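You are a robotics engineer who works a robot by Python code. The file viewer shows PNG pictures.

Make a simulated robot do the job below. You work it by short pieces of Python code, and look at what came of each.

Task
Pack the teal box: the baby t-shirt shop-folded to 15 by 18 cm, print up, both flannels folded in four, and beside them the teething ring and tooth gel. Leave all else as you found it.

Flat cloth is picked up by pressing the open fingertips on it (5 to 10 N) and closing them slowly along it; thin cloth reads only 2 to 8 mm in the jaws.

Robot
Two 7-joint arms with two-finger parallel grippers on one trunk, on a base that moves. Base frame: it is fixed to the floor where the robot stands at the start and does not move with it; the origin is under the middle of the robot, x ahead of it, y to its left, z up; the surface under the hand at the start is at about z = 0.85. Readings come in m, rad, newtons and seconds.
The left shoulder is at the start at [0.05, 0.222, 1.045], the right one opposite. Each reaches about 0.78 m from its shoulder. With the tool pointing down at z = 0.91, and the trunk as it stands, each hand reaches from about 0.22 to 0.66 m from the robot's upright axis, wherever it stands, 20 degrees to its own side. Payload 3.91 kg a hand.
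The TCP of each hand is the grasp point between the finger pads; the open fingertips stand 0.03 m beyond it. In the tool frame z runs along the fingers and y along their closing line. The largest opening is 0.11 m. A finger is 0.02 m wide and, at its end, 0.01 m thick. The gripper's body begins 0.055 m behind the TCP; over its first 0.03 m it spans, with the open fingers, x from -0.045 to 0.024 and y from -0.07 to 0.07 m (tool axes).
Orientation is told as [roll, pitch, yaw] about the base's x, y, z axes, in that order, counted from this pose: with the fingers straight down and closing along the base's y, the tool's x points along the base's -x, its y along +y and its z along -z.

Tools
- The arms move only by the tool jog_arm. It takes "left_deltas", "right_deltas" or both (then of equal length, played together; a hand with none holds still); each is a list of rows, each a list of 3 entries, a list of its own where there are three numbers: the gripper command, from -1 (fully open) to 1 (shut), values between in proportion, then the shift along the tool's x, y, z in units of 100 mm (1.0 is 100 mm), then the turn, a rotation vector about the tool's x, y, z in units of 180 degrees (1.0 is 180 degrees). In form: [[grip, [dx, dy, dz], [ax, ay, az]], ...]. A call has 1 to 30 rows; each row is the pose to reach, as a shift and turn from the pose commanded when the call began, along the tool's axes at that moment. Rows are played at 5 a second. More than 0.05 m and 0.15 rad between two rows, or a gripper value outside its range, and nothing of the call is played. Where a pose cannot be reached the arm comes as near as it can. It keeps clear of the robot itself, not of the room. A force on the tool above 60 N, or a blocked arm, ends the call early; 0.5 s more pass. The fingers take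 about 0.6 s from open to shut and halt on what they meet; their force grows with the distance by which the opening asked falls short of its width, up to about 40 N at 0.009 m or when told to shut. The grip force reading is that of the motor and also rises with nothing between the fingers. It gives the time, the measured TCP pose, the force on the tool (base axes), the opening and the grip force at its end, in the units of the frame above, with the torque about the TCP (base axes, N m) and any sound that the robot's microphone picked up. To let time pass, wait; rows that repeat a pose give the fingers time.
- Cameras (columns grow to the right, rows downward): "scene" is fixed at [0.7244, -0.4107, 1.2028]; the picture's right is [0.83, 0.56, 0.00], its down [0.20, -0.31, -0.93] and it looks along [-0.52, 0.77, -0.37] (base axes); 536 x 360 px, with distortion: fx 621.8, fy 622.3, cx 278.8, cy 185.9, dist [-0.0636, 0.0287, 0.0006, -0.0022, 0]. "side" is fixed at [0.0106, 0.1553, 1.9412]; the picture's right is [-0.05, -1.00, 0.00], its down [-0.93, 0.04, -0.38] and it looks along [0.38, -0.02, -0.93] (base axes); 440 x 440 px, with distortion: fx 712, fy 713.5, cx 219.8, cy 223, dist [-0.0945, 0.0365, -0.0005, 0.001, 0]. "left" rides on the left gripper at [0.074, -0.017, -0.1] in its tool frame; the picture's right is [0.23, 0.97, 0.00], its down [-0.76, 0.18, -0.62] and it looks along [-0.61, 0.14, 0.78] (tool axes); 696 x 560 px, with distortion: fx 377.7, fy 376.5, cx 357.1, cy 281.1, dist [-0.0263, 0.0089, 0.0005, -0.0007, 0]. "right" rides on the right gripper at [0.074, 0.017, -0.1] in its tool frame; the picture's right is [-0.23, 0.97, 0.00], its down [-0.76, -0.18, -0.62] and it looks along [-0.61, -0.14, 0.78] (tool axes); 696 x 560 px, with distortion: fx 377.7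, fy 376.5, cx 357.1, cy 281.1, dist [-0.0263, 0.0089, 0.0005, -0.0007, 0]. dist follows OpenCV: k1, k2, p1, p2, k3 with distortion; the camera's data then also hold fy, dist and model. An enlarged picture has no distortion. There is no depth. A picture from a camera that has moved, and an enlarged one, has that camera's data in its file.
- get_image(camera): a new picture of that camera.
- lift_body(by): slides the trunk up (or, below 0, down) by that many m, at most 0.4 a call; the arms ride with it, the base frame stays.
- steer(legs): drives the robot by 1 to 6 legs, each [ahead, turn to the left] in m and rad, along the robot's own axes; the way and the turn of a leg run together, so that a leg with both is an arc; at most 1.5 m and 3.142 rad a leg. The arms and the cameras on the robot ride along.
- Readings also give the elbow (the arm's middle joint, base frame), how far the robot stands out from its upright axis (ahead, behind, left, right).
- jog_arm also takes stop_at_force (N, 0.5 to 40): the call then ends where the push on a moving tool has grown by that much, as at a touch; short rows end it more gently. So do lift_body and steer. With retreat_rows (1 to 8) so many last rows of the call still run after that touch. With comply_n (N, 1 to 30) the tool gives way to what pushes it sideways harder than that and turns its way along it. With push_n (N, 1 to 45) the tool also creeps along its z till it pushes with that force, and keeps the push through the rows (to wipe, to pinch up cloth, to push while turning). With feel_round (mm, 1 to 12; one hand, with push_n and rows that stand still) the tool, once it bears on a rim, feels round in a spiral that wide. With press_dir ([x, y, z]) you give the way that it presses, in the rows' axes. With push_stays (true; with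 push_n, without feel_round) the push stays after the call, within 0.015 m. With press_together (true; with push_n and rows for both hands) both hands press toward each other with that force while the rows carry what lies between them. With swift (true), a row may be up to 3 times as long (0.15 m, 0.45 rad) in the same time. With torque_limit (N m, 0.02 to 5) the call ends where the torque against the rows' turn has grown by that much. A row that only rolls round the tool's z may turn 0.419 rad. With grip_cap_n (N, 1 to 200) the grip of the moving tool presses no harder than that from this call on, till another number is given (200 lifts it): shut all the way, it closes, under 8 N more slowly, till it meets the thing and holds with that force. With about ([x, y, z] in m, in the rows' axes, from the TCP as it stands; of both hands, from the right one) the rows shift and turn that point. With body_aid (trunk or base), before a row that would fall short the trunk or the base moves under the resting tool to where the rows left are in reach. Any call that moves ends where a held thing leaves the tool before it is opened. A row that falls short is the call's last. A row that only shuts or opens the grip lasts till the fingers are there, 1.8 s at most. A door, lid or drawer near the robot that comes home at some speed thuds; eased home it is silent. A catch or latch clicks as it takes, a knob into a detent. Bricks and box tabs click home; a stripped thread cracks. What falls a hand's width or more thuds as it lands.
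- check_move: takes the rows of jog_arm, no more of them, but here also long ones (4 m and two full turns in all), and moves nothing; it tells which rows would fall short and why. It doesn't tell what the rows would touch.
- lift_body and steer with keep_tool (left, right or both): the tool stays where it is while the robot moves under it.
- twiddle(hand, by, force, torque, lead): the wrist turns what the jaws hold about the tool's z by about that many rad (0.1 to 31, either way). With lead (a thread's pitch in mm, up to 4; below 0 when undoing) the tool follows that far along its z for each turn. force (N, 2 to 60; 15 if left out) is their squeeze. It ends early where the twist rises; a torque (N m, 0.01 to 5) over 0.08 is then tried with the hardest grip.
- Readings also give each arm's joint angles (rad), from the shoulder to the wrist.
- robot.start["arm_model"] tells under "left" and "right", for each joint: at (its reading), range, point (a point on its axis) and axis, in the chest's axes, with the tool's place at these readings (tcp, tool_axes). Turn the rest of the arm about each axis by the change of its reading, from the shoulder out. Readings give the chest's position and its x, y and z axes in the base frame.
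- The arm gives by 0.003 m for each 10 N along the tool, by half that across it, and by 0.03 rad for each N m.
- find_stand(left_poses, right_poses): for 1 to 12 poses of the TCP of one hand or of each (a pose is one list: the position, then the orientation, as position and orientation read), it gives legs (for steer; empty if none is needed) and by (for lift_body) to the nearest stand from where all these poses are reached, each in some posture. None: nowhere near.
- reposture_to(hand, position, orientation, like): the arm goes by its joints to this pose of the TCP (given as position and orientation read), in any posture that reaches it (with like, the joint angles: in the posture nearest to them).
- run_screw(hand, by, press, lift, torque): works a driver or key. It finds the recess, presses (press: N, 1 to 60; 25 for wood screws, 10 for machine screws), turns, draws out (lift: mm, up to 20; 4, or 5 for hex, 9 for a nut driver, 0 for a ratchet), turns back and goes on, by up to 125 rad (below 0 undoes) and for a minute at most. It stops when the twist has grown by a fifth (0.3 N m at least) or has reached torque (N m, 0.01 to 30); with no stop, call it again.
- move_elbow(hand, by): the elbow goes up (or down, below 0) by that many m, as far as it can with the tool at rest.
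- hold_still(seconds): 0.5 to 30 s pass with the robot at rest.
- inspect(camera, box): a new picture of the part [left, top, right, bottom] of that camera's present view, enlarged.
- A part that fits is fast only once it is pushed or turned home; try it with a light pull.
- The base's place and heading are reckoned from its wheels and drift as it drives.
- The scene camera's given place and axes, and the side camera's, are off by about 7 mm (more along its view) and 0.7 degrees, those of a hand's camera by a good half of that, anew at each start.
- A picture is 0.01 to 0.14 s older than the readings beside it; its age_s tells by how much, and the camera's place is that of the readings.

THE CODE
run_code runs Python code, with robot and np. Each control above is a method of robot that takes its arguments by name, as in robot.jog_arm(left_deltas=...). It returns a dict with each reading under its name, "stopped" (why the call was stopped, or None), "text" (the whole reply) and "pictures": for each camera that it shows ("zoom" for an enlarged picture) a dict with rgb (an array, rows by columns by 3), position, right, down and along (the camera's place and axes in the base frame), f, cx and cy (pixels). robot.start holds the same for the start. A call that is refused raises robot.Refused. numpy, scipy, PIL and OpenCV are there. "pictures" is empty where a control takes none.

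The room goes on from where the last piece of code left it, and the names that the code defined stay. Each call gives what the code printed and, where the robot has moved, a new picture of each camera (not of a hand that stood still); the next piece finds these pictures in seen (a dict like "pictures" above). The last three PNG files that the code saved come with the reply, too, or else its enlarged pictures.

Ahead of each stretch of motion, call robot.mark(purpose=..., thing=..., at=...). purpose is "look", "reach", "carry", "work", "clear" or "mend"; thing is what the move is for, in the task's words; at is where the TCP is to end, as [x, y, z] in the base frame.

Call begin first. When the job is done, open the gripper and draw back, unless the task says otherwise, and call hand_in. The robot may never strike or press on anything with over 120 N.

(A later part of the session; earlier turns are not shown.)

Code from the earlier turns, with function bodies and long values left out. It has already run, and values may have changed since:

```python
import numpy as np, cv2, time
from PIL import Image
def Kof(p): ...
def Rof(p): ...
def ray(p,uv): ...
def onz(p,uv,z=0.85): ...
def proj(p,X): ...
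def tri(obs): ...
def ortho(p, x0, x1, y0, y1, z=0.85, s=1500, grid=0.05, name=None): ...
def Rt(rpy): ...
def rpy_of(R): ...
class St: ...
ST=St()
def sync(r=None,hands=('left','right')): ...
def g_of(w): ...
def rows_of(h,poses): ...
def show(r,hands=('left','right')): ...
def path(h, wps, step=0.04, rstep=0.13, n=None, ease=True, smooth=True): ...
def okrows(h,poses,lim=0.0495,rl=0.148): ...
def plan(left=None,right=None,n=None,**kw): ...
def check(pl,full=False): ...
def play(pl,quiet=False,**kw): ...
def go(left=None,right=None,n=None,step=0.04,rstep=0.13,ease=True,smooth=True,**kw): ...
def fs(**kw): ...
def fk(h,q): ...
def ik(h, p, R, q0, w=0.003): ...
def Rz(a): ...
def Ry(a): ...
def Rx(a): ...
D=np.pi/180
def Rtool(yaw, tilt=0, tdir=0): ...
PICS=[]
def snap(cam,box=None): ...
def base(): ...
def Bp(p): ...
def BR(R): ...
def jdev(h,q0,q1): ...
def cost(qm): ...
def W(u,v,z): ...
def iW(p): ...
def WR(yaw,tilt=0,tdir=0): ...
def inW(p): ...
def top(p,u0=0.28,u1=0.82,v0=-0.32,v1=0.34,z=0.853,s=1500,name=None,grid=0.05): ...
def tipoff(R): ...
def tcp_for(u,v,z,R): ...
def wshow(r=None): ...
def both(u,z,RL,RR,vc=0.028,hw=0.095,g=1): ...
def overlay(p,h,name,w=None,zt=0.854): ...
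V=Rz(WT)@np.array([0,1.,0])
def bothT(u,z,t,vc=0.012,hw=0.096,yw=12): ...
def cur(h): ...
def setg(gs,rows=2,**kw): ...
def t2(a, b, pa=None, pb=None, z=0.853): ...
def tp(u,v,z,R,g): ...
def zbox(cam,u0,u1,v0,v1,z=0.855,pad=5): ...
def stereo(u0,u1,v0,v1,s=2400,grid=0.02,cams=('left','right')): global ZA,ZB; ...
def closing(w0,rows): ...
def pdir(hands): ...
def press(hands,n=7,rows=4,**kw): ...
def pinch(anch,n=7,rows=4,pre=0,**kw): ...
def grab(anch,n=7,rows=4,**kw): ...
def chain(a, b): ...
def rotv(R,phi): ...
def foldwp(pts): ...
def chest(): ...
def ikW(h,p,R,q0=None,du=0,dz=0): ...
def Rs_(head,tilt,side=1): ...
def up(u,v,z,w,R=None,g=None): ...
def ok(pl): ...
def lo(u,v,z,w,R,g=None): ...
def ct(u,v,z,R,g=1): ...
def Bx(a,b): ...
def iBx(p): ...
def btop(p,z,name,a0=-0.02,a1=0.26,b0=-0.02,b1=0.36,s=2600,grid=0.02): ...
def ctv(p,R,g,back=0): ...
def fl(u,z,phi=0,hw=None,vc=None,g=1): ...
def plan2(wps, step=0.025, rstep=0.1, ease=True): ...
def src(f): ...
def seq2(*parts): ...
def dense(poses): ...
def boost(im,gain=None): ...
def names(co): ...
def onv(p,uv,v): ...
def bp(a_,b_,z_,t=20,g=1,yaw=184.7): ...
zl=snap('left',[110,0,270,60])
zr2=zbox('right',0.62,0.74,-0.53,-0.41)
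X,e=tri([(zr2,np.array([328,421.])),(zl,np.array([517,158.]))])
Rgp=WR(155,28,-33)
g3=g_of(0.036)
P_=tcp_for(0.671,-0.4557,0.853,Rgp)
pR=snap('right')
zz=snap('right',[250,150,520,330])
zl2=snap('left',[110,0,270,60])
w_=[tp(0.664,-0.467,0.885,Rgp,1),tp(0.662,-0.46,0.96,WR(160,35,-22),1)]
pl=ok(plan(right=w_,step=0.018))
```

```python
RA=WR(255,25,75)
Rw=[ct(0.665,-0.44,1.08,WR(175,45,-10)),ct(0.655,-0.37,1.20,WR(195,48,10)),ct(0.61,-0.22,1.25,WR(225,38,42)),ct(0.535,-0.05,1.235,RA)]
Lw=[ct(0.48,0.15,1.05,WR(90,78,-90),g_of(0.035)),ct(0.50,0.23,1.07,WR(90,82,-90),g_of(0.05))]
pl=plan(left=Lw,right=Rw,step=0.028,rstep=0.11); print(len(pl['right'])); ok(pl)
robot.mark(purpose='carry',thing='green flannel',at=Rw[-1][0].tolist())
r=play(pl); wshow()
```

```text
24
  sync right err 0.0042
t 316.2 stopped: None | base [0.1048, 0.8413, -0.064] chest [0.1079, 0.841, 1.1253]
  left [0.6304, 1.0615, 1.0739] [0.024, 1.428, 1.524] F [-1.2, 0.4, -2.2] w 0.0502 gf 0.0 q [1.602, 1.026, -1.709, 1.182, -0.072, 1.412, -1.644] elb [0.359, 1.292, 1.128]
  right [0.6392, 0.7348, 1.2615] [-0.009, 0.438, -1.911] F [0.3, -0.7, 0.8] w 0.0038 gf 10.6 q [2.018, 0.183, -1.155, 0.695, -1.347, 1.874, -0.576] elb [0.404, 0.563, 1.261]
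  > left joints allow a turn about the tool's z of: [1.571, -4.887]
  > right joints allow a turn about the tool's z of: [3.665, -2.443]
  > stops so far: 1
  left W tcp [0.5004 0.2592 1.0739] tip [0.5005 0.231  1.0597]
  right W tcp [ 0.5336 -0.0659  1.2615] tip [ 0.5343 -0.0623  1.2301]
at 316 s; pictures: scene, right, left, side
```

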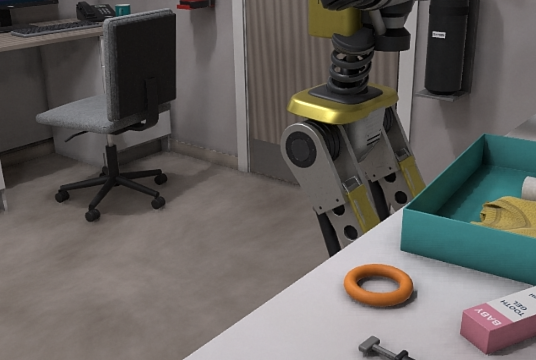

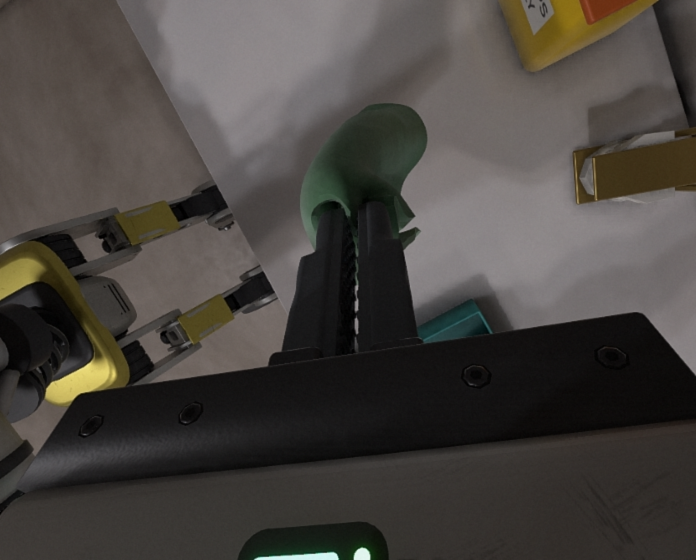

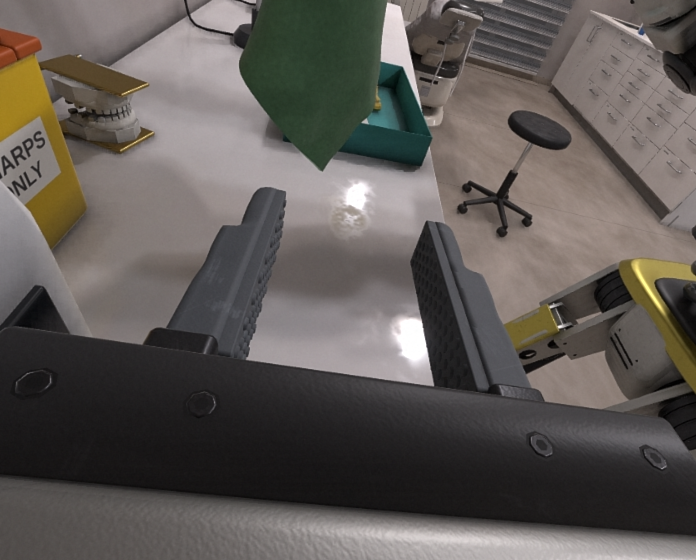

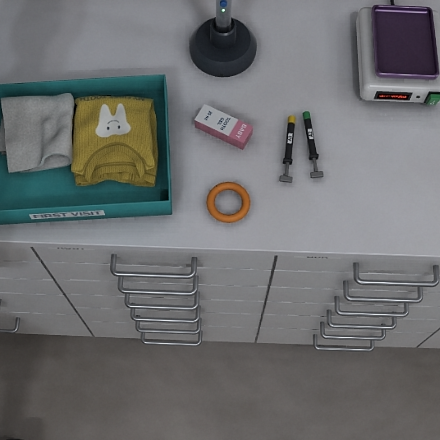

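```python
zr=snap('right',[280,90,460,290]); Image.fromarray(boost(zr['rgb'])).save('a.png')
zl=snap('left',[210,0,420,180]); Image.fromarray(boost(zl['rgb'])).save('b.png')
pR=snap('right'); pL=snap('left')
for uv in ((412,215),(418,231),(427,135),(385,104),(302,195),(315,245)): print(uv,[iW(onz(pR,np.array(uv,float),z_)).round(3) for z_ in (0.98,1.02)])
for uv in ((322,170),(240,68),(378,100),(385,5)): print('L',uv,onv(pL,uv,-0.03))
ps=snap('side',[0,60,180,240]); Image.fromarray(ps['rgb']).save('c.png')
```

```text
(412, 215) [array([ 0.559, -0.08 ,  0.98 ]), array([ 0.559, -0.076,  1.02 ])]
(418, 231) [array([ 0.557, -0.098,  0.98 ]), array([ 0.557, -0.093,  1.02 ])]
(427, 135) [array([ 0.606, -0.015,  0.98 ]), array([ 0.601, -0.018,  1.02 ])]
(385, 104) [array([0.582, 0.031, 0.98 ]), array([0.579, 0.023, 1.02 ])]
(302, 195) [array([ 0.464, -0.008,  0.98 ]), array([ 0.473, -0.012,  1.02 ])]
(315, 245) [array([ 0.45 , -0.062,  0.98 ]), array([ 0.461, -0.06 ,  1.02 ])]
L (322, 170) [ 0.519 -0.03   0.935]
L (240, 68) [ 0.611 -0.03   1.021]
L (378, 100) [ 0.479 -0.03   1.024]
L (385, 5) [ 0.493 -0.03   1.099]
at 321 s; pictures: a.png, b.png, c.png
```

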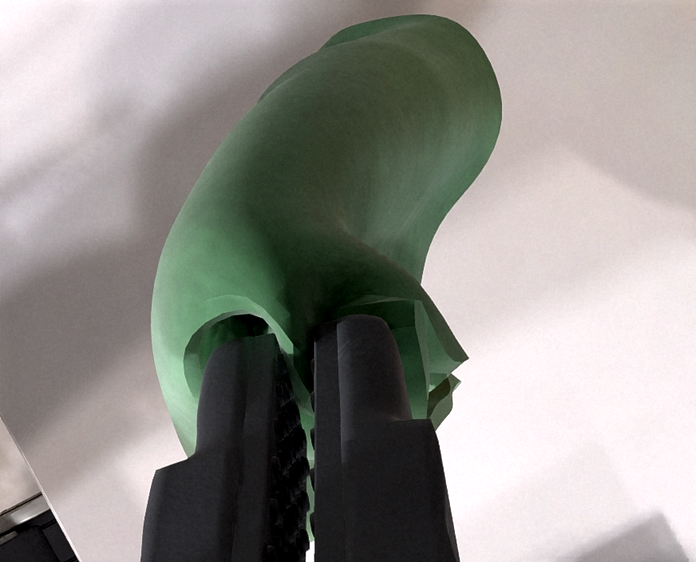

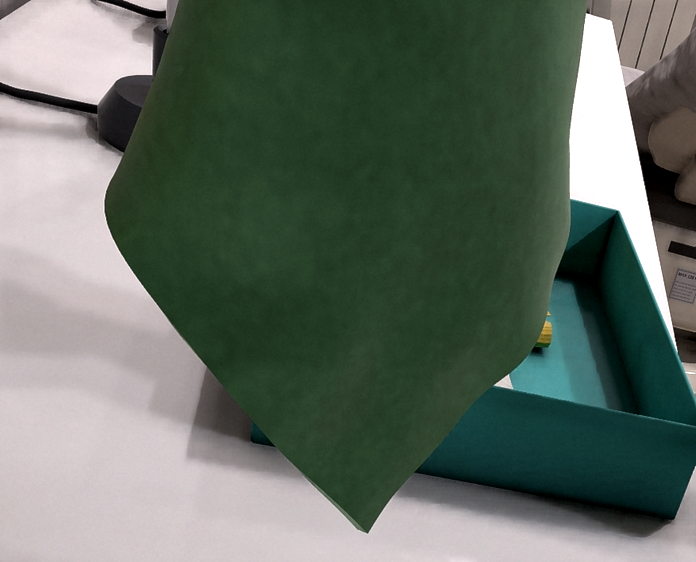

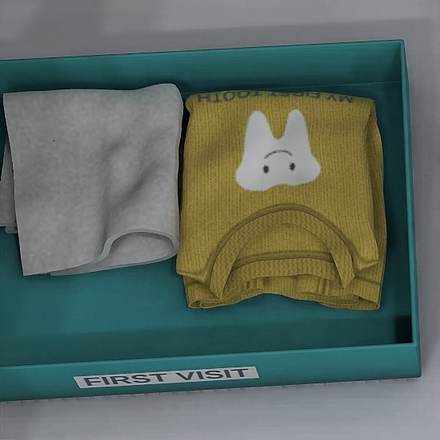

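```python
RB=WR(355,24,80)
w_=[ct(0.54,-0.07,1.235,RB)]
pl=ok(plan(right=w_,rstep=0.14)); print(len(pl['right']))
robot.mark(purpose='work',thing='green flannel',at=w_[-1][0].tolist())
r=play(pl); wshow()
```

```text
14
t 325.0 stopped: None | base [0.1048, 0.8413, -0.064] chest [0.1079, 0.8411, 1.1253]
  right [0.6427, 0.718, 1.2629] [0.419, -0.035, -0.173] F [0.7, -1.7, -0.6] w 0.0038 gf 10.5 q [2.025, 0.152, -1.115, 0.574, -1.401, 1.943, -2.4] elb [0.404, 0.572, 1.263]
  > right joints allow a turn about the tool's z of: [5.411, -0.524]
  > stops so far: 1
  left W tcp [0.5003 0.2596 1.074 ] tip [0.5003 0.2313 1.0598]
  right W tcp [ 0.5384 -0.0824  1.2629] tip [ 0.5371 -0.07    1.2354]
at 325 s; pictures: scene, right, side
```

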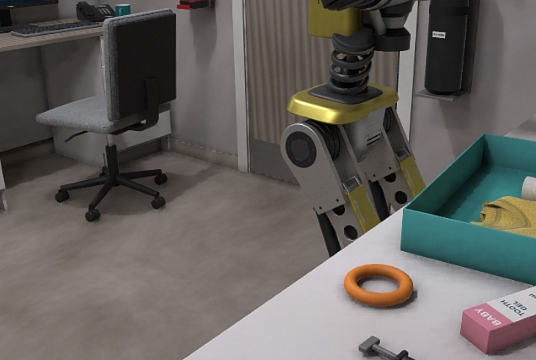

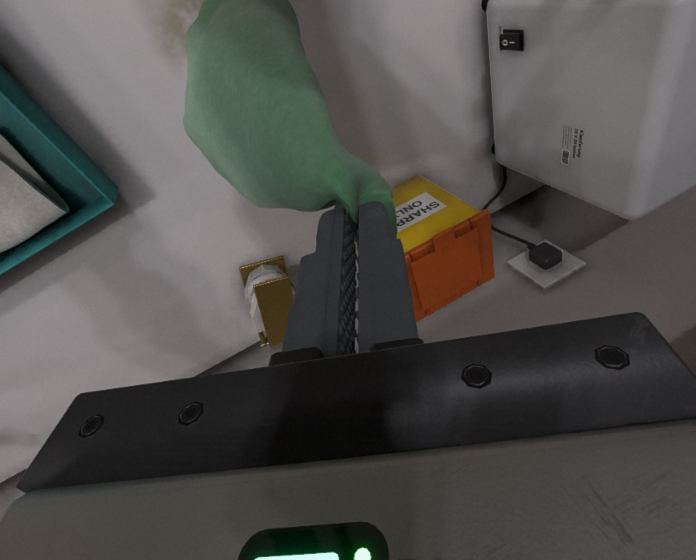

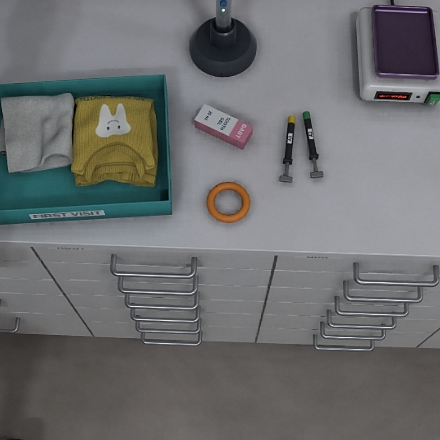

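```python
pL=snap('left'); Image.fromarray(pL['rgb']).save('a.png')
zl=snap('left',[210,0,470,200]); Image.fromarray(boost(zl['rgb'])).save('b.png')
```

```text
at 326 s; pictures: a.png, b.png
```

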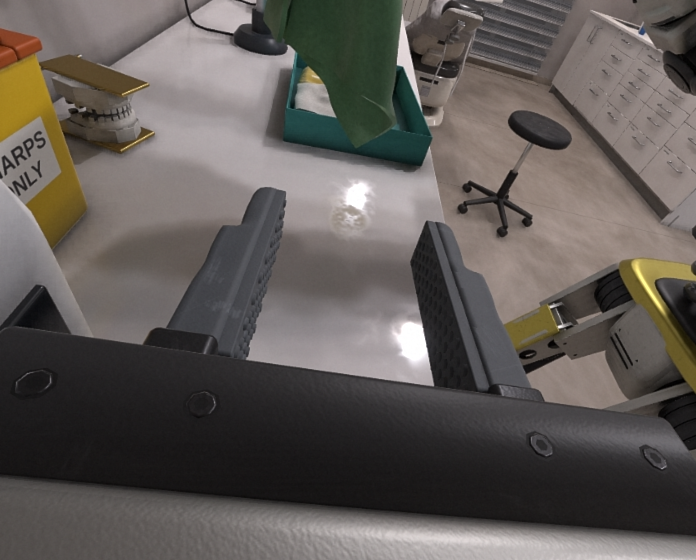

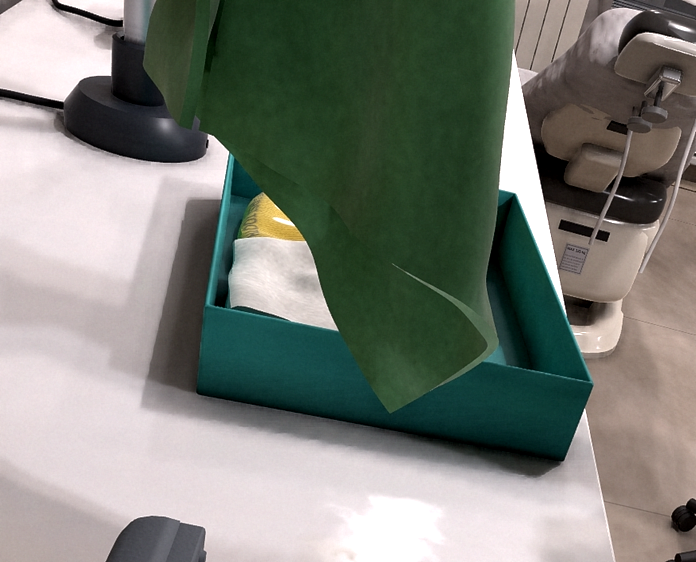

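```python
for v_ in (-0.03,-0.06,-0.09): print(onv(zl,(186,128),v_))
zl_a=zl
w_=[ct(0.555,0.09,1.02,WR(95,100,-85),g_of(0.04))]
pl=ok(plan(left=w_,step=0.03)); print(len(pl['left']))
robot.mark(purpose='reach',thing='green flannel',at=w_[-1][0].tolist())
r=play(pl); wshow()
pL=snap('left'); c=proj(pL,W(*onv(zl,(186,128),-0.06))); print(c)
zl_b=snap('left',[int(c[0]-80),int(max(0,c[1]-100)),int(c[0]+100),int(c[1]+50)]); Image.fromarray(boost(zl_b['rgb'])).save('b.png')
```

```text
[ 0.577 -0.03   1.051]
[ 0.581 -0.06   1.042]
[ 0.586 -0.09   1.033]
7
t 328.3 stopped: None | base [0.1068, 0.8402, -0.07] chest [0.1076, 0.8409, 1.1236]
  left [0.6725, 0.9178, 1.0146] [-3.11, 1.403, -1.522] F [-1.2, 1.7, -1.6] w 0.0412 gf 0.1 q [1.295, 0.698, -1.578, 1.112, 0.209, 1.133, -1.95] elb [0.416, 1.22, 1.058]
  > left joints allow a turn about the tool's z of: [1.571, -5.236]
  > heard: click
  > stops so far: 1
  left W tcp [0.5531 0.1191 1.0146] tip [0.556  0.088  1.0097]
  right W tcp [ 0.5379 -0.0825  1.2631] tip [ 0.5366 -0.0702  1.2356]
[338.6875 118.6125]
at 329 s; pictures: scene, left, side, b.png
```

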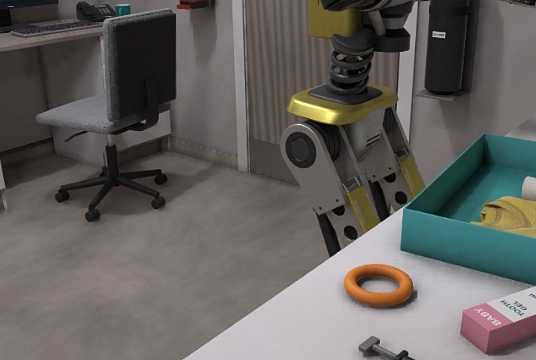

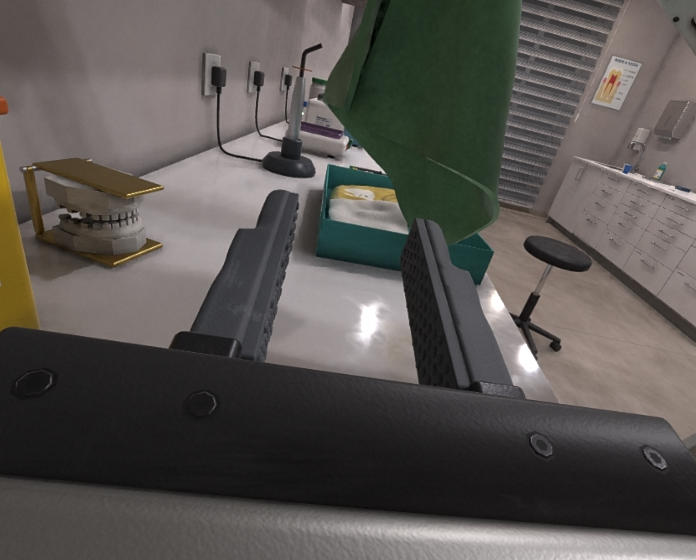

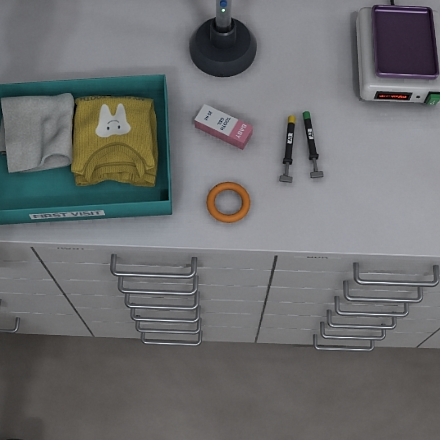

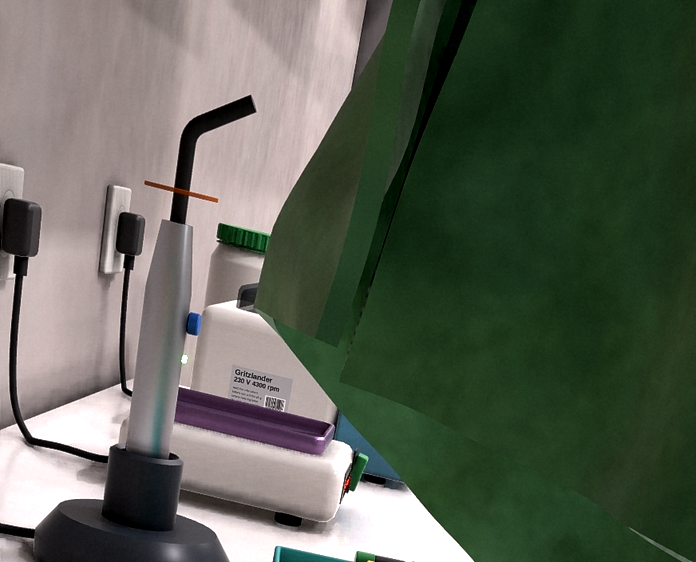

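```python
pR=snap('right'); Image.fromarray(pR['rgb']).save('a.png')
zd=snap('right',[470,0,696,200]); Image.fromarray(boost(zd['rgb'])).save('b.png')
c_,Rc_=chest()
q_=np.array(ST.last['left_joint angles'])
print([iW(c_+Rc_@p_).round(3) for p_ in fk('left',q_)[2]])
print(ST.last['text'])
print(list(seen.keys()))
for i,p_ in enumerate(PICS[-12:]): print(len(PICS)-12+i,p_['cam'],p_['rgb'].shape,iW(p_['position']).round(3),round(p_['f']))
```

```text
[array([0.045, 0.158, 1.124]), array([0.044, 0.223, 1.124]), array([0.11 , 0.28 , 1.105]), array([0.275, 0.4  , 1.058]), array([0.364, 0.381, 1.032]), array([0.537, 0.304, 0.982]), array([0.541, 0.249, 0.991])]
time_s: 328.3
left_position: [0.6725, 0.9178, 1.0146]
left_orientation: [-3.11, 1.403, -1.522]
left_contact_force: [-1.2, 1.7, -1.6]
left_torque: [-0.27, 0.3, -0.09]
left_grip_width: 0.0412
left_gripper_force: 0.1
left_joint angles: [1.295, 0.698, -1.578, 1.112, 0.209, 1.133, -1.95]
left_elbow: [0.416, 1.22, 1.058]
right_position: [0.6422, 0.7179, 1.2631]
right_orientation: [0.417, -0.035, -0.175]
right_contact_force: [1.0, -1.8, -0.3]
right_torque: [0.2, -0.06, 0.08]
right_grip_width: 0.0038
right_gripper_force: 10.4
right_joint angles: [2.03, 0.145, -1.115, 0.56, -1.403, 1.944, -2.402]
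right_elbow: [0.403, 0.573, 1.263]
left joints allow a turn about the tool's z of: [1.571, -5.236]
trunk travel left (down, up): [-0.367, 0.116]
robot x, y, heading: [0.1068, 0.8402, -0.07]
stands out: [0.61, 0.29, 0.46, 0.32]
chest position: [0.1076, 0.8409, 1.1236]
chest axes: [[0.9978, -0.0667, 0.0006], [0.0667, 0.9978, 0.0002], [-0.0006, -0.0001, 1.0]]
heard: click
stops so far: 1
['scene', 'right', 'left', 'side']
165 left (562, 696, 3) [0.488 0.122 1.15 ] 1122
166 right (562, 696, 3) [ 0.558 -0.047  1.384] 1049
167 left (562, 696, 3) [0.518 0.349 1.161] 1149
168 right (560, 696, 3) [ 0.558 -0.047  1.384] 378
169 left (560, 696, 3) [0.518 0.349 1.161] 378
170 side (440, 440, 3) [-0.05  -0.691  1.941] 1710
171 left (560, 696, 3) [0.518 0.349 1.161] 378
172 left (562, 696, 3) [0.518 0.349 1.161] 996
173 left (560, 696, 3) [0.56  0.232 1.07 ] 378
174 left (562, 696, 3) [0.56  0.232 1.07 ] 1381
175 right (560, 696, 3) [ 0.459 -0.099  1.36 ] 378
176 right (562, 696, 3) [ 0.459 -0.099  1.36 ] 1027
at 332 s; pictures: a.png, b.png
```

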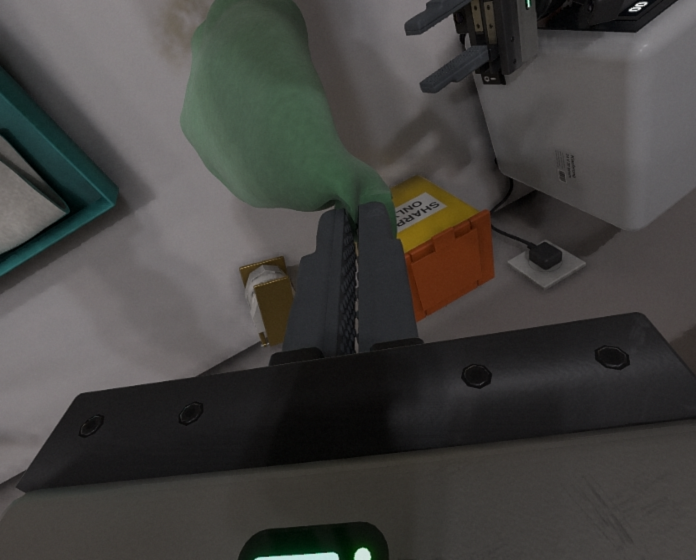

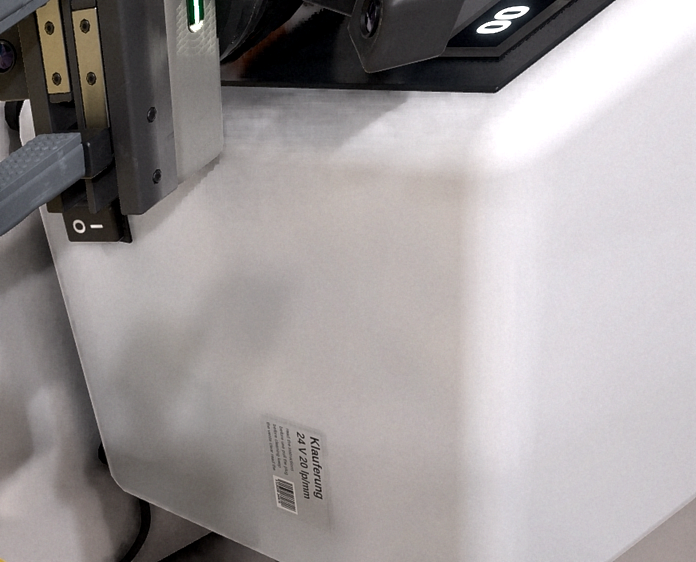

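```python
cand=[]
for i,p_ in enumerate(PICS):
    H_,W_=p_['rgb'].shape[:2]
    uv=proj(p_,np.array([W(0.56,0.38,0.98),W(0.56,0.32,0.88),W(0.56,0.45,0.9),W(0.56,0.32,1.03)]))
    ins=[(0<x_<W_ and 0<y_<H_) for x_,y_ in uv]
    if any(ins): cand.append(i); print(i,p_['cam'],iW(p_['position']).round(2),round(p_['f']),ins,uv[0].round())
ims=[cv2.resize(PICS[i]['rgb'],(348,280)) for i in cand]
for im_,i in zip(ims,cand): cv2.putText(im_,str(i),(5,20),0,0.7,(255,255,0),2)
while len(ims)%4: ims.append(np.zeros_like(ims[0]))
rows_=[np.hstack(ims[k:k+4]) for k in range(0,len(ims),4)]
Image.fromarray(np.vstack(rows_[:4])).save('a.png')
if len(rows_)>4: Image.fromarray(np.vstack(rows_[4:8])).save('b.png')
if len(rows_)>8: Image.fromarray(np.vstack(rows_[8:12])).save('c.png')
```

```text
6 right [0.23 0.33 1.34] 378 [np.False_, np.False_, np.True_, np.False_] [787.  47.]
8 right [ 0.44 -0.18  1.34] 378 [np.False_, np.True_, np.False_, np.False_] [-108.  206.]
19 left [0.49 0.21 1.28] 378 [np.True_, np.True_, np.True_, np.True_] [90. 57.]
24 left [0.52 0.19 1.22] 378 [np.False_, np.True_, np.False_, np.True_] [-18.  63.]
26 left [0.52 0.19 1.22] 378 [np.False_, np.True_, np.False_, np.True_] [-18.  63.]
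27 left [0.52 0.19 1.22] 470 [np.False_, np.True_, np.False_, np.False_] [-235.   82.]
35 left [0.47 0.22 1.18] 378 [np.False_, np.True_, np.False_, np.False_] [-21. -77.]
36 left [0.47 0.22 1.18] 496 [np.False_, np.True_, np.False_, np.False_] [-288. -102.]
45 right [0.59 0.13 1.06] 378 [np.False_, np.True_, np.False_, np.False_] [-10000. -10000.]
49 left [0.51 0.19 1.23] 378 [np.False_, np.True_, np.False_, np.True_] [-8. 44.]
53 left [0.6  0.12 1.15] 378 [np.False_, np.True_, np.False_, np.False_] [-86. 514.]
54 left [0.6  0.12 1.15] 426 [np.False_, np.True_, np.False_, np.False_] [-225.  593.]
57 left [0.6  0.12 1.15] 378 [np.False_, np.True_, np.False_, np.False_] [-87. 513.]
58 left [0.6  0.12 1.15] 403 [np.False_, np.True_, np.False_, np.False_] [-176.  560.]
128 left [0.42 0.19 1.17] 378 [np.False_, np.True_, np.True_, np.False_] [ -9. 494.]
133 left [0.42 0.19 1.17] 378 [np.False_, np.True_, np.True_, np.False_] [ -9. 494.]
135 left [0.42 0.19 1.17] 378 [np.False_, np.True_, np.True_, np.False_] [ -9. 494.]
137 left [0.42 0.19 1.17] 378 [np.False_, np.True_, np.True_, np.False_] [ -8. 494.]
139 left [0.42 0.19 1.17] 378 [np.False_, np.True_, np.True_, np.False_] [ -9. 494.]
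169 left [0.52 0.35 1.16] 378 [np.False_, np.True_, np.False_, np.True_] [ 49. 777.]
171 left [0.52 0.35 1.16] 378 [np.False_, np.True_, np.False_, np.True_] [ 49. 777.]
at 332 s; pictures: a.png, b.png
```

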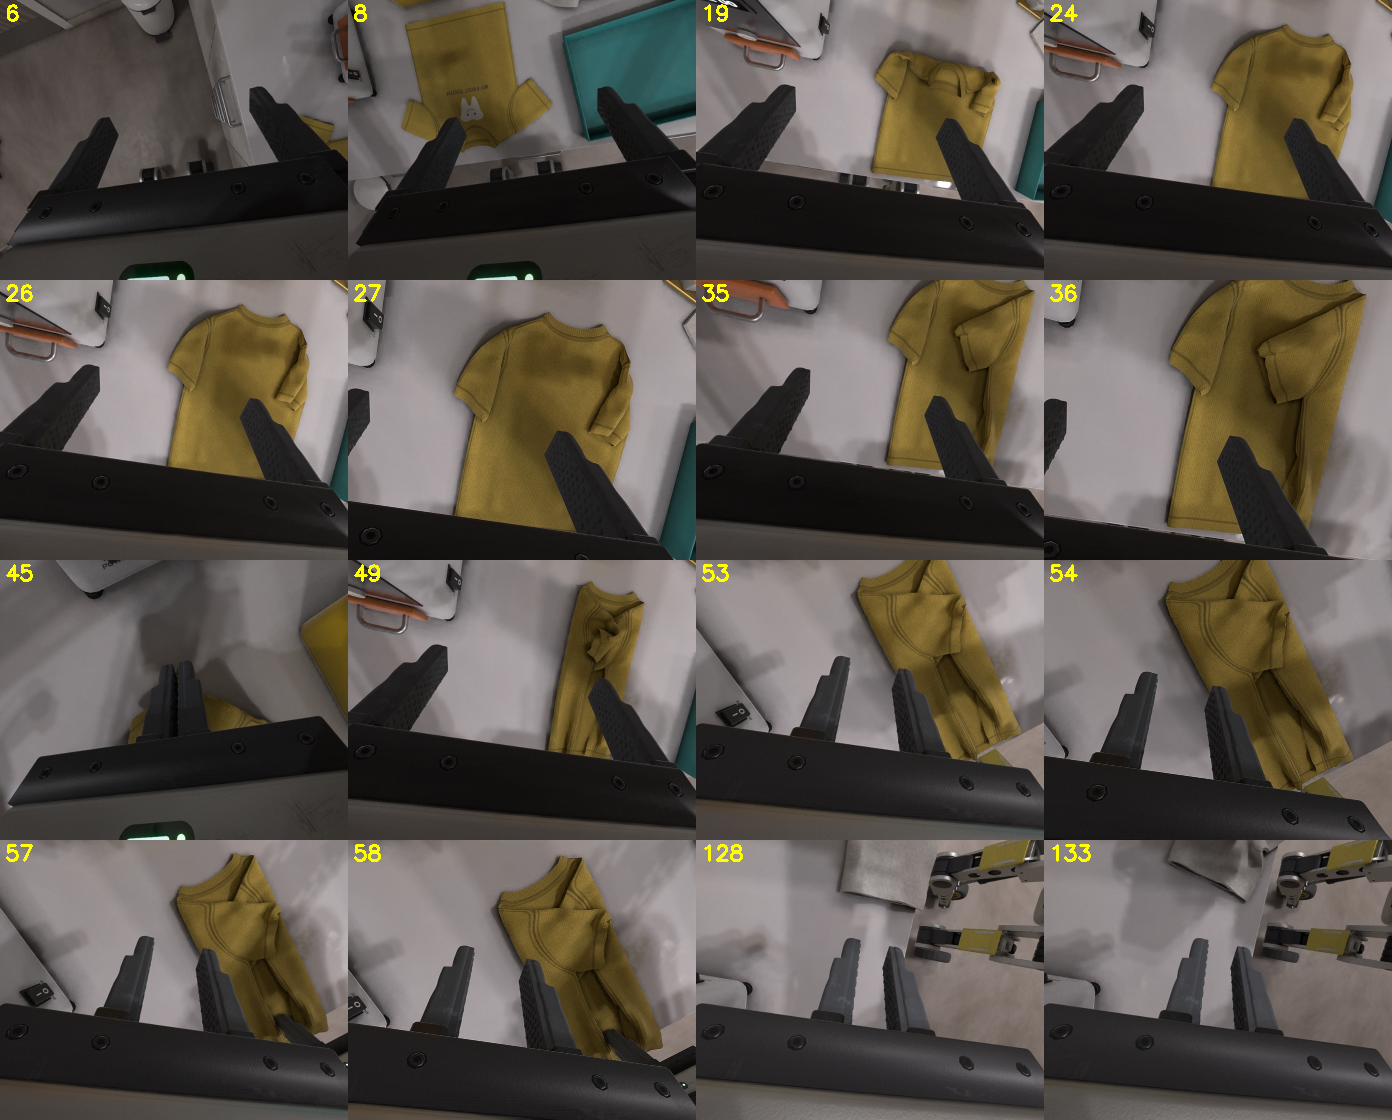

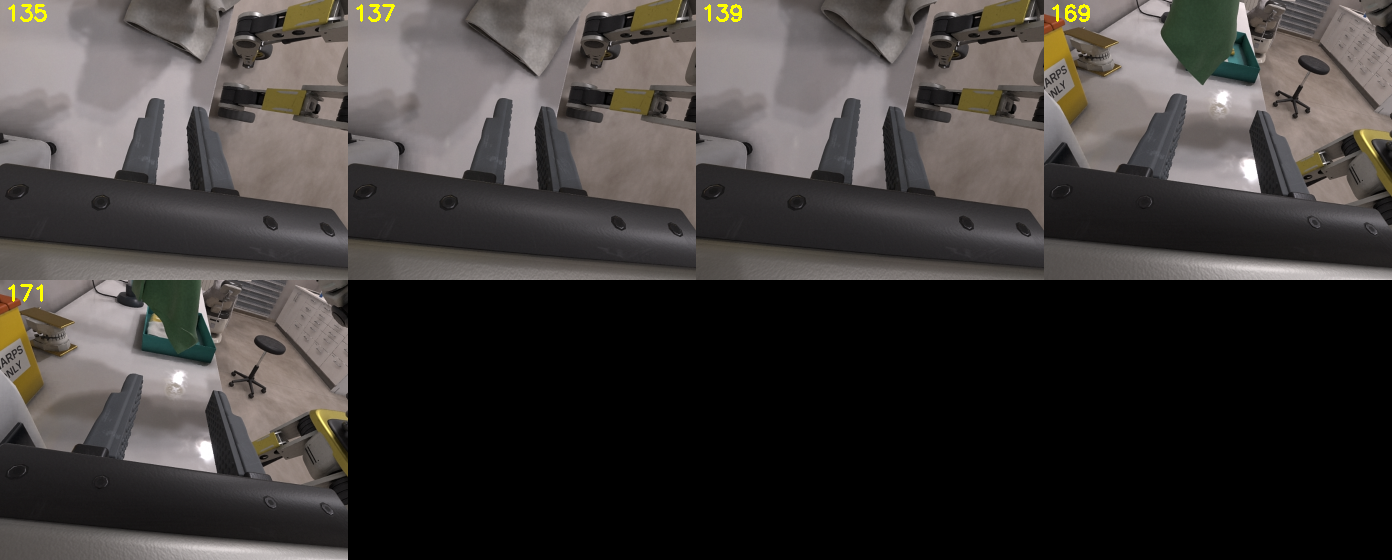

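```python
def crop(i,x0,y0,x1,y1,k=4): return cv2.resize(PICS[i]['rgb'][y0:y1,x0:x1],None,fx=k,fy=k,interpolation=cv2.INTER_CUBIC)
Image.fromarray(boost(crop(19,0,0,290,170))).save('a.png')
Image.fromarray(boost(crop(6,560,0,696,260))).save('b.png')
zd2=snap('right',[520,0,696,60]); Image.fromarray(boost(zd2['rgb'])).save('c.png')
```

```text
at 332 s; pictures: a.png, b.png, c.png
```

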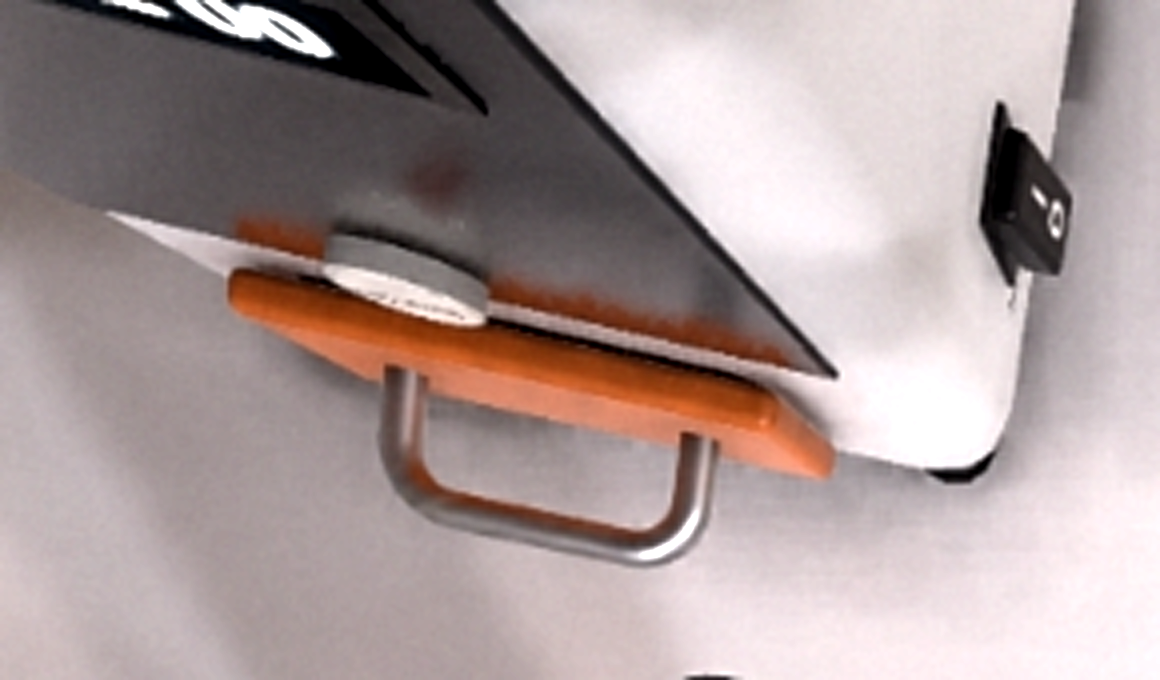

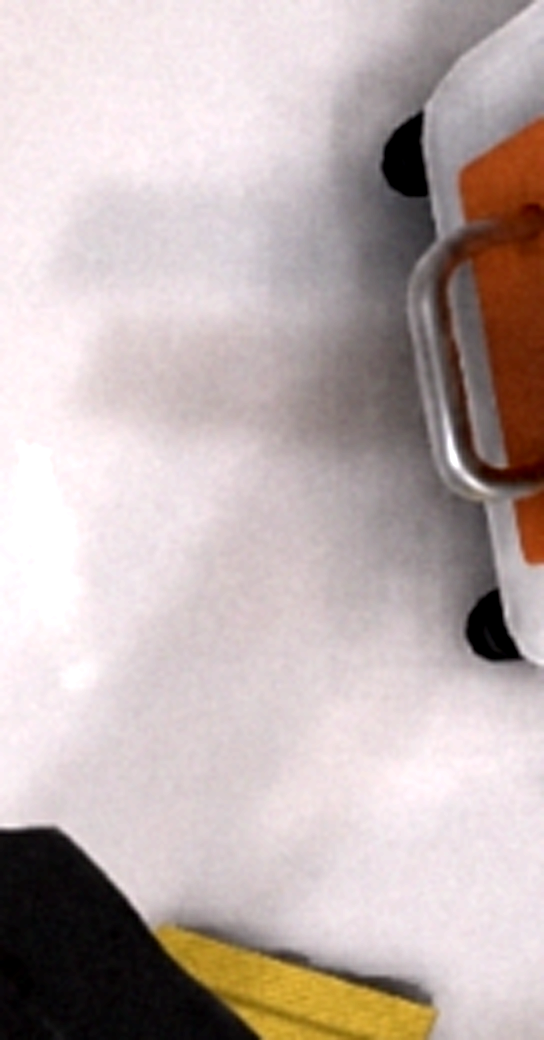

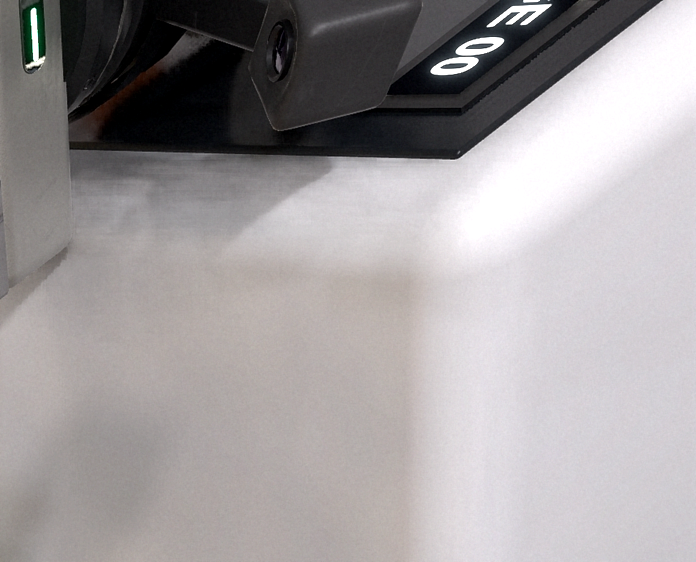

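```python
def Pw(p,uv,z): return iW(onz(p,np.array(uv,float),z)).round(3)
print('back foot before/after',Pw(pR,(493,149),0.854),Pw(pR,(496,165),0.854))
print('front foot before/after',Pw(pR,(484,4),0.854),Pw(pR,(473,42),0.854))
for z_ in (0.89,0.91): print('switch',Pw(pR,(512,40),z_),Pw(pR,(493,79),z_))
print('pic128 front foot',Pw(PICS[128],(107,297),0.854))
for uv in ((320,342),(333,346),(342,380),(256,312)): 
    for ua in ((183,127),(193,129),(200,131),(146,66)):
        X,e=tri([(zl_a,np.array(ua,float)),(zl_b,np.array(uv,float))]); print(uv,ua,iW(X).round(3),e)
zl_c=snap('left',[300,40,400,150]); Image.fromarray(boost(np.minimum(zl_c['rgb'],90))).save('a.png')
Image.fromarray(boost(np.minimum(cv2.resize(zl_a['rgb'][0:200,120:300],None,fx=4,fy=4,interpolation=cv2.INTER_CUBIC),90))).save('b.png')
```

```text
back foot before/after [0.787 0.291 0.854] [0.819 0.295 0.854]
front foot before/after [0.575 0.296 0.854] [0.614 0.272 0.854]
switch [0.623 0.308 0.89 ] [0.66  0.273 0.89 ]
switch [0.616 0.291 0.91 ] [0.651 0.257 0.91 ]
pic128 front foot [0.571 0.304 0.854]
(320, 342) (183, 127) [ 0.578 -0.03   1.051] [0.0005, 0.0005]
(320, 342) (193, 129) [ 0.577 -0.036  1.05 ] [0.002, 0.002]
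(320, 342) (200, 131) [ 0.576 -0.038  1.049] [0.0031, 0.0031]
(320, 342) (146, 66) [ 0.588 -0.053  1.054] [0.0089, 0.0089]
(333, 346) (183, 127) [ 0.577 -0.027  1.051] [0.0006, 0.0006]
(333, 346) (193, 129) [ 0.576 -0.033  1.05 ] [0.0008, 0.0008]
(333, 346) (200, 131) [ 0.575 -0.036  1.05 ] [0.002, 0.002]
(333, 346) (146, 66) [ 0.585 -0.044  1.056] [0.01, 0.01]
(342, 380) (183, 127) [ 0.577 -0.04   1.046] [0.0029, 0.0029]
(342, 380) (193, 129) [ 0.576 -0.049  1.045] [0.0015, 0.0015]
(342, 380) (200, 131) [ 0.575 -0.054  1.044] [0.0003, 0.0003]
(342, 380) (146, 66) [ 0.584 -0.045  1.053] [0.0127, 0.0127]
(256, 312) (183, 127) [ 0.584 -0.029  1.052] [0.0064, 0.0064]
(256, 312) (193, 129) [ 0.582 -0.029  1.052] [0.008, 0.008]
(256, 312) (200, 131) [ 0.581 -0.028  1.052] [0.0091, 0.0091]
(256, 312) (146, 66) [ 0.599 -0.084  1.05 ] [0.0024, 0.0024]
at 332 s; pictures: a.png, b.png
```

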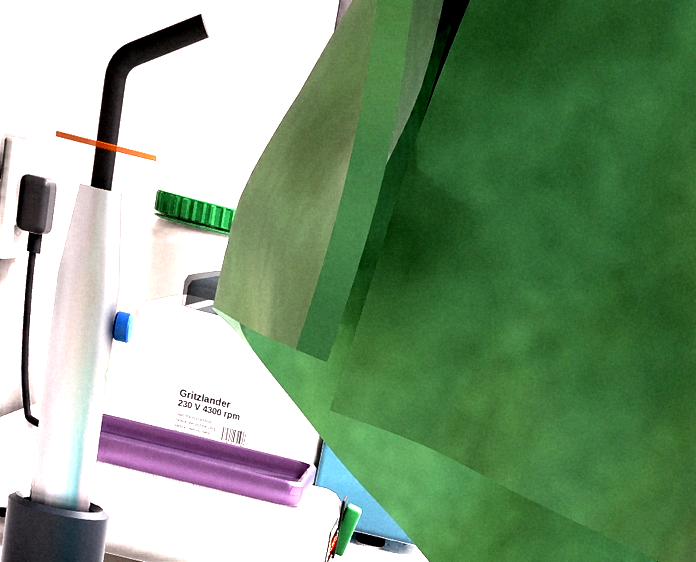

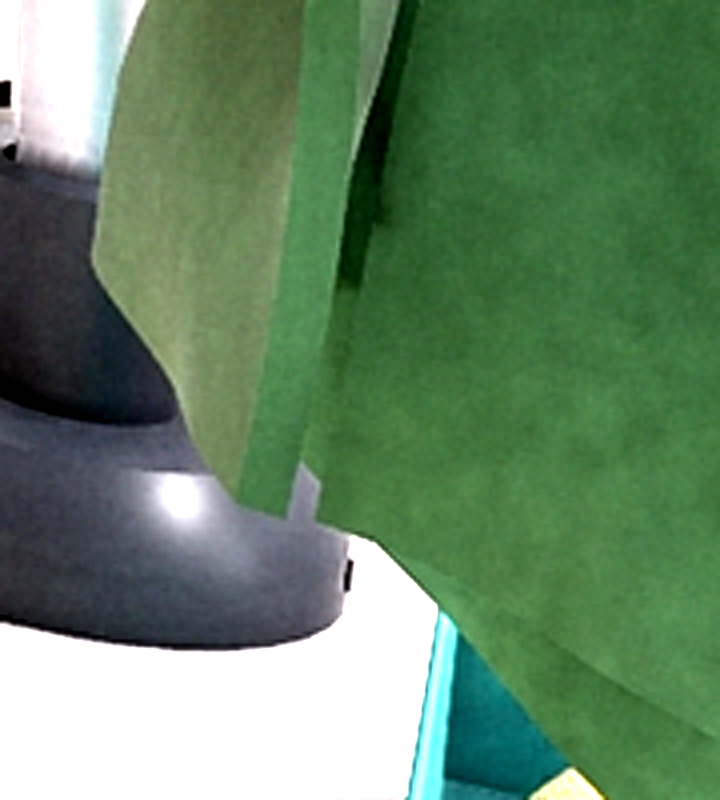

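```python
def links(h,pl,every=2):
    c_,Rc_=chest(); q=np.array(ST.last[h+'_joint angles'])
    for k,(p_,R_,g_) in enumerate(pl[h]):
        q,e=ik(h,Rc_.T@(p_-c_),Rc_.T@R_,q)
        if k%every==0 or k==len(pl[h])-1:
            P_=fk(h,q)[2]; print(k,'elbow',iW(c_+Rc_@P_[3]).round(3),'wrist',iW(c_+Rc_@P_[5]).round(3),round(e,4))
RLg=WR(111,103,-69)
w_=[ct(0.545,0.07,1.03,WR(103,101,-77),g_of(0.036)),ct(0.564,0.003,1.051,RLg,g_of(0.03))]
pl=ok(plan(left=w_,step=0.02,rstep=0.07)); links('left',pl,1)
robot.mark(purpose='reach',thing='green flannel',at=w_[-1][0].tolist())
r=play(pl); wshow()
pL=snap('left'); zl_d=snap('left',[260,80,460,280]); Image.fromarray(boost(np.minimum(zl_d['rgb'],120))).save('a.png')
zd3=snap('right',[450,0,696,200]); Image.fromarray(boost(zd3['rgb'])).save('b.png')
```

```text
0 elbow [0.265 0.412 1.057] wrist [0.52  0.299 0.984] 0.0
1 elbow [0.257 0.42  1.056] wrist [0.505 0.289 0.986] 0.0
2 elbow [0.254 0.422 1.053] wrist [0.494 0.275 0.989] 0.0
3 elbow [0.256 0.419 1.049] wrist [0.49  0.258 0.992] 0.0
4 elbow [0.26  0.412 1.044] wrist [0.486 0.239 0.996] 0.0
5 elbow [0.266 0.404 1.039] wrist [0.486 0.221 0.999] 0.0
6 elbow [0.272 0.393 1.034] wrist [0.487 0.203 1.002] 0.0
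t 334.3 stopped: None | base [0.1065, 0.8404, -0.07] chest [0.1078, 0.8412, 1.1255]
  left [0.6666, 0.829, 1.0436] [-3.133, 1.347, -1.271] F [-1.7, 3.2, -1.7] w 0.0292 gf 0.1 q [1.183, 0.661, -1.396, 1.47, 0.365, 0.525, -2.206] elb [0.413, 1.211, 1.035]
  > left joints allow a turn about the tool's z of: [1.745, -5.76]
  > stops so far: 1
  left W tcp [0.5539 0.0301 1.0436] tip [0.5652 0.0007 1.0405]
  right W tcp [ 0.5381 -0.0817  1.2629] tip [ 0.5368 -0.0694  1.2354]
at 334 s; pictures: scene, left, side, a.png, b.png
```

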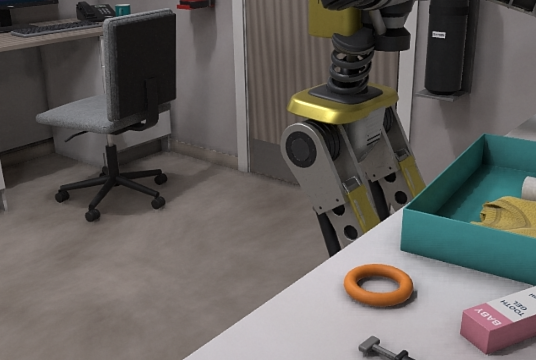

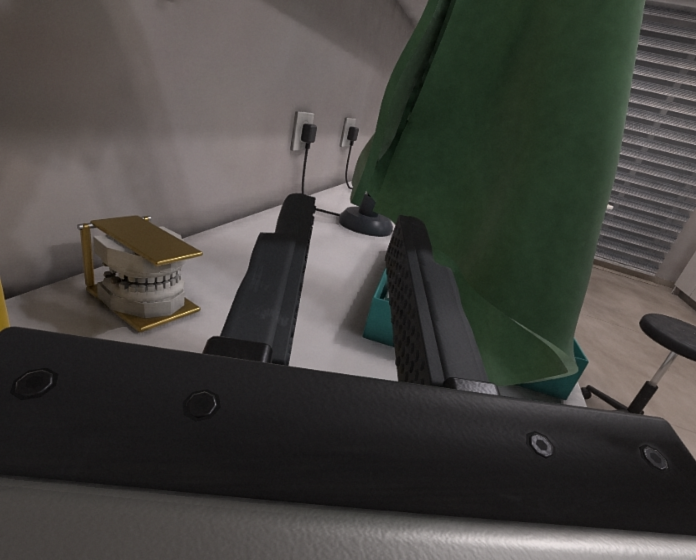

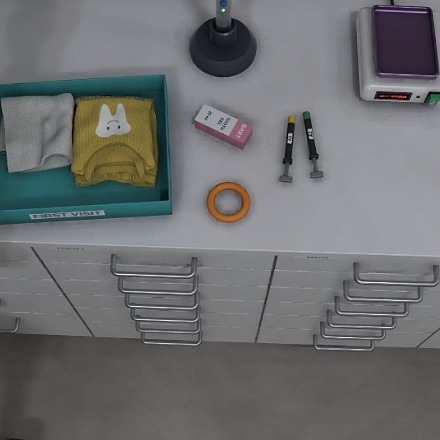

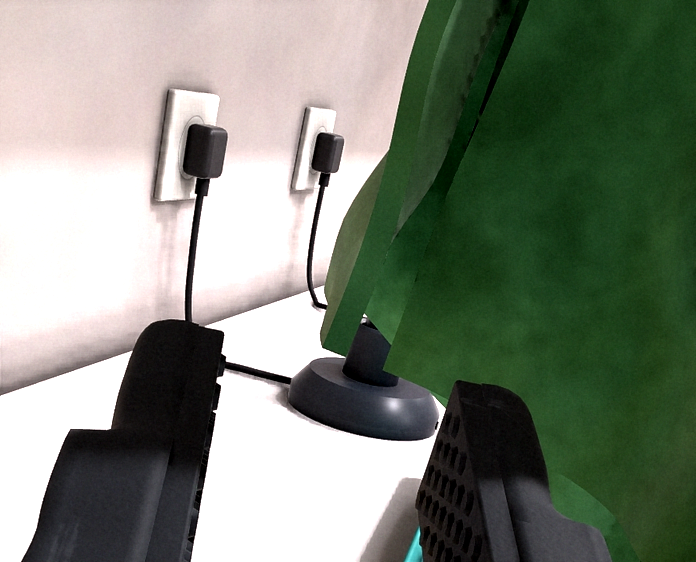

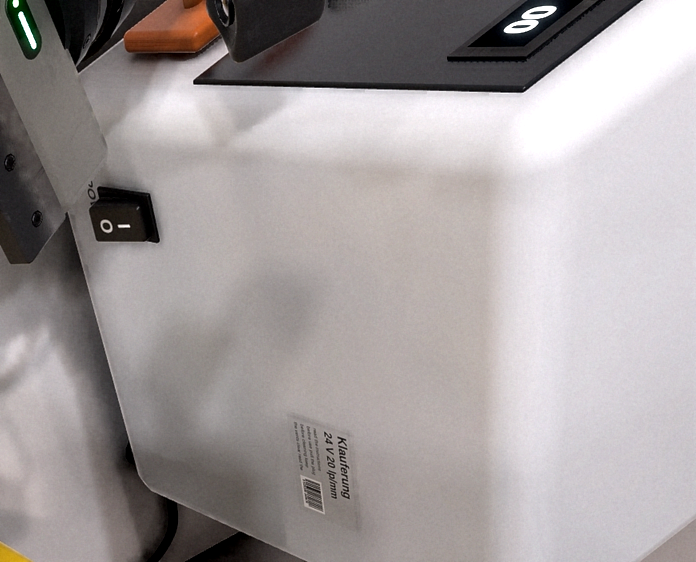

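```python
X,e=tri([(zl_a,np.array((188,128.))),(zl_b,np.array((326,344.))),(zl_d,np.array((335,352.)))]); P1=iW(X); print('P1',P1.round(4),e)
X,e=tri([(zl_a,np.array((200,131.))),(zl_b,np.array((342,380.))),(zl_d,np.array((384,370.)))]); P2=iW(X); print('P2',P2.round(4),e)
d_=np.array([np.cos(-69*D),np.sin(-69*D),0])
T_=P1+0.019*d_+np.array([-0.001,0,0.0135]); print(T_)
assert np.linalg.norm(T_-np.array([0.584,-0.048,1.064]))<0.015
g_a=g_of(0.028)
pl=plan(left=[ct(*T_,RLg,g_a)],step=0.014)
pl['left']+= [ct(*(T_+0.0004*k*d_),RLg,g_) for k,g_ in enumerate([g_of(0.018),g_of(0.01),1,1,1],1)]
ok(pl); r=play(pl); wshow()
zl_e=snap('left',[260,80,460,280]); Image.fromarray(boost(np.minimum(zl_e['rgb'],120))).save('a.png')
```

```text
P1 [ 0.5768 -0.0317  1.0501] [0.0005, 0.001, 0.0008]
P2 [ 0.5749 -0.06    1.0423] [0.0014, 0.0008, 0.0017]
[ 0.5826 -0.0494  1.0636]
t 342.0 stopped: None | base [0.1066, 0.8403, -0.07] chest [0.1079, 0.8411, 1.1244]
  left [0.682, 0.7733, 1.0559] [-3.138, 1.347, -1.276] F [-2.8, 2.8, -2.1] w 0.0034 gf 12.5 q [1.241, 0.492, -1.417, 1.351, 0.4, 0.468, -2.224] elb [0.438, 1.166, 1.039]
  > left joints allow a turn about the tool's z of: [1.745, -5.585]
  > stops so far: 1
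  left W tcp [ 0.5734 -0.0243  1.0559] tip [ 0.5847 -0.0537  1.0528]
  right W tcp [ 0.5382 -0.0818  1.2628] tip [ 0.5371 -0.0695  1.2353]
at 342 s; pictures: scene, left, side, a.png
```

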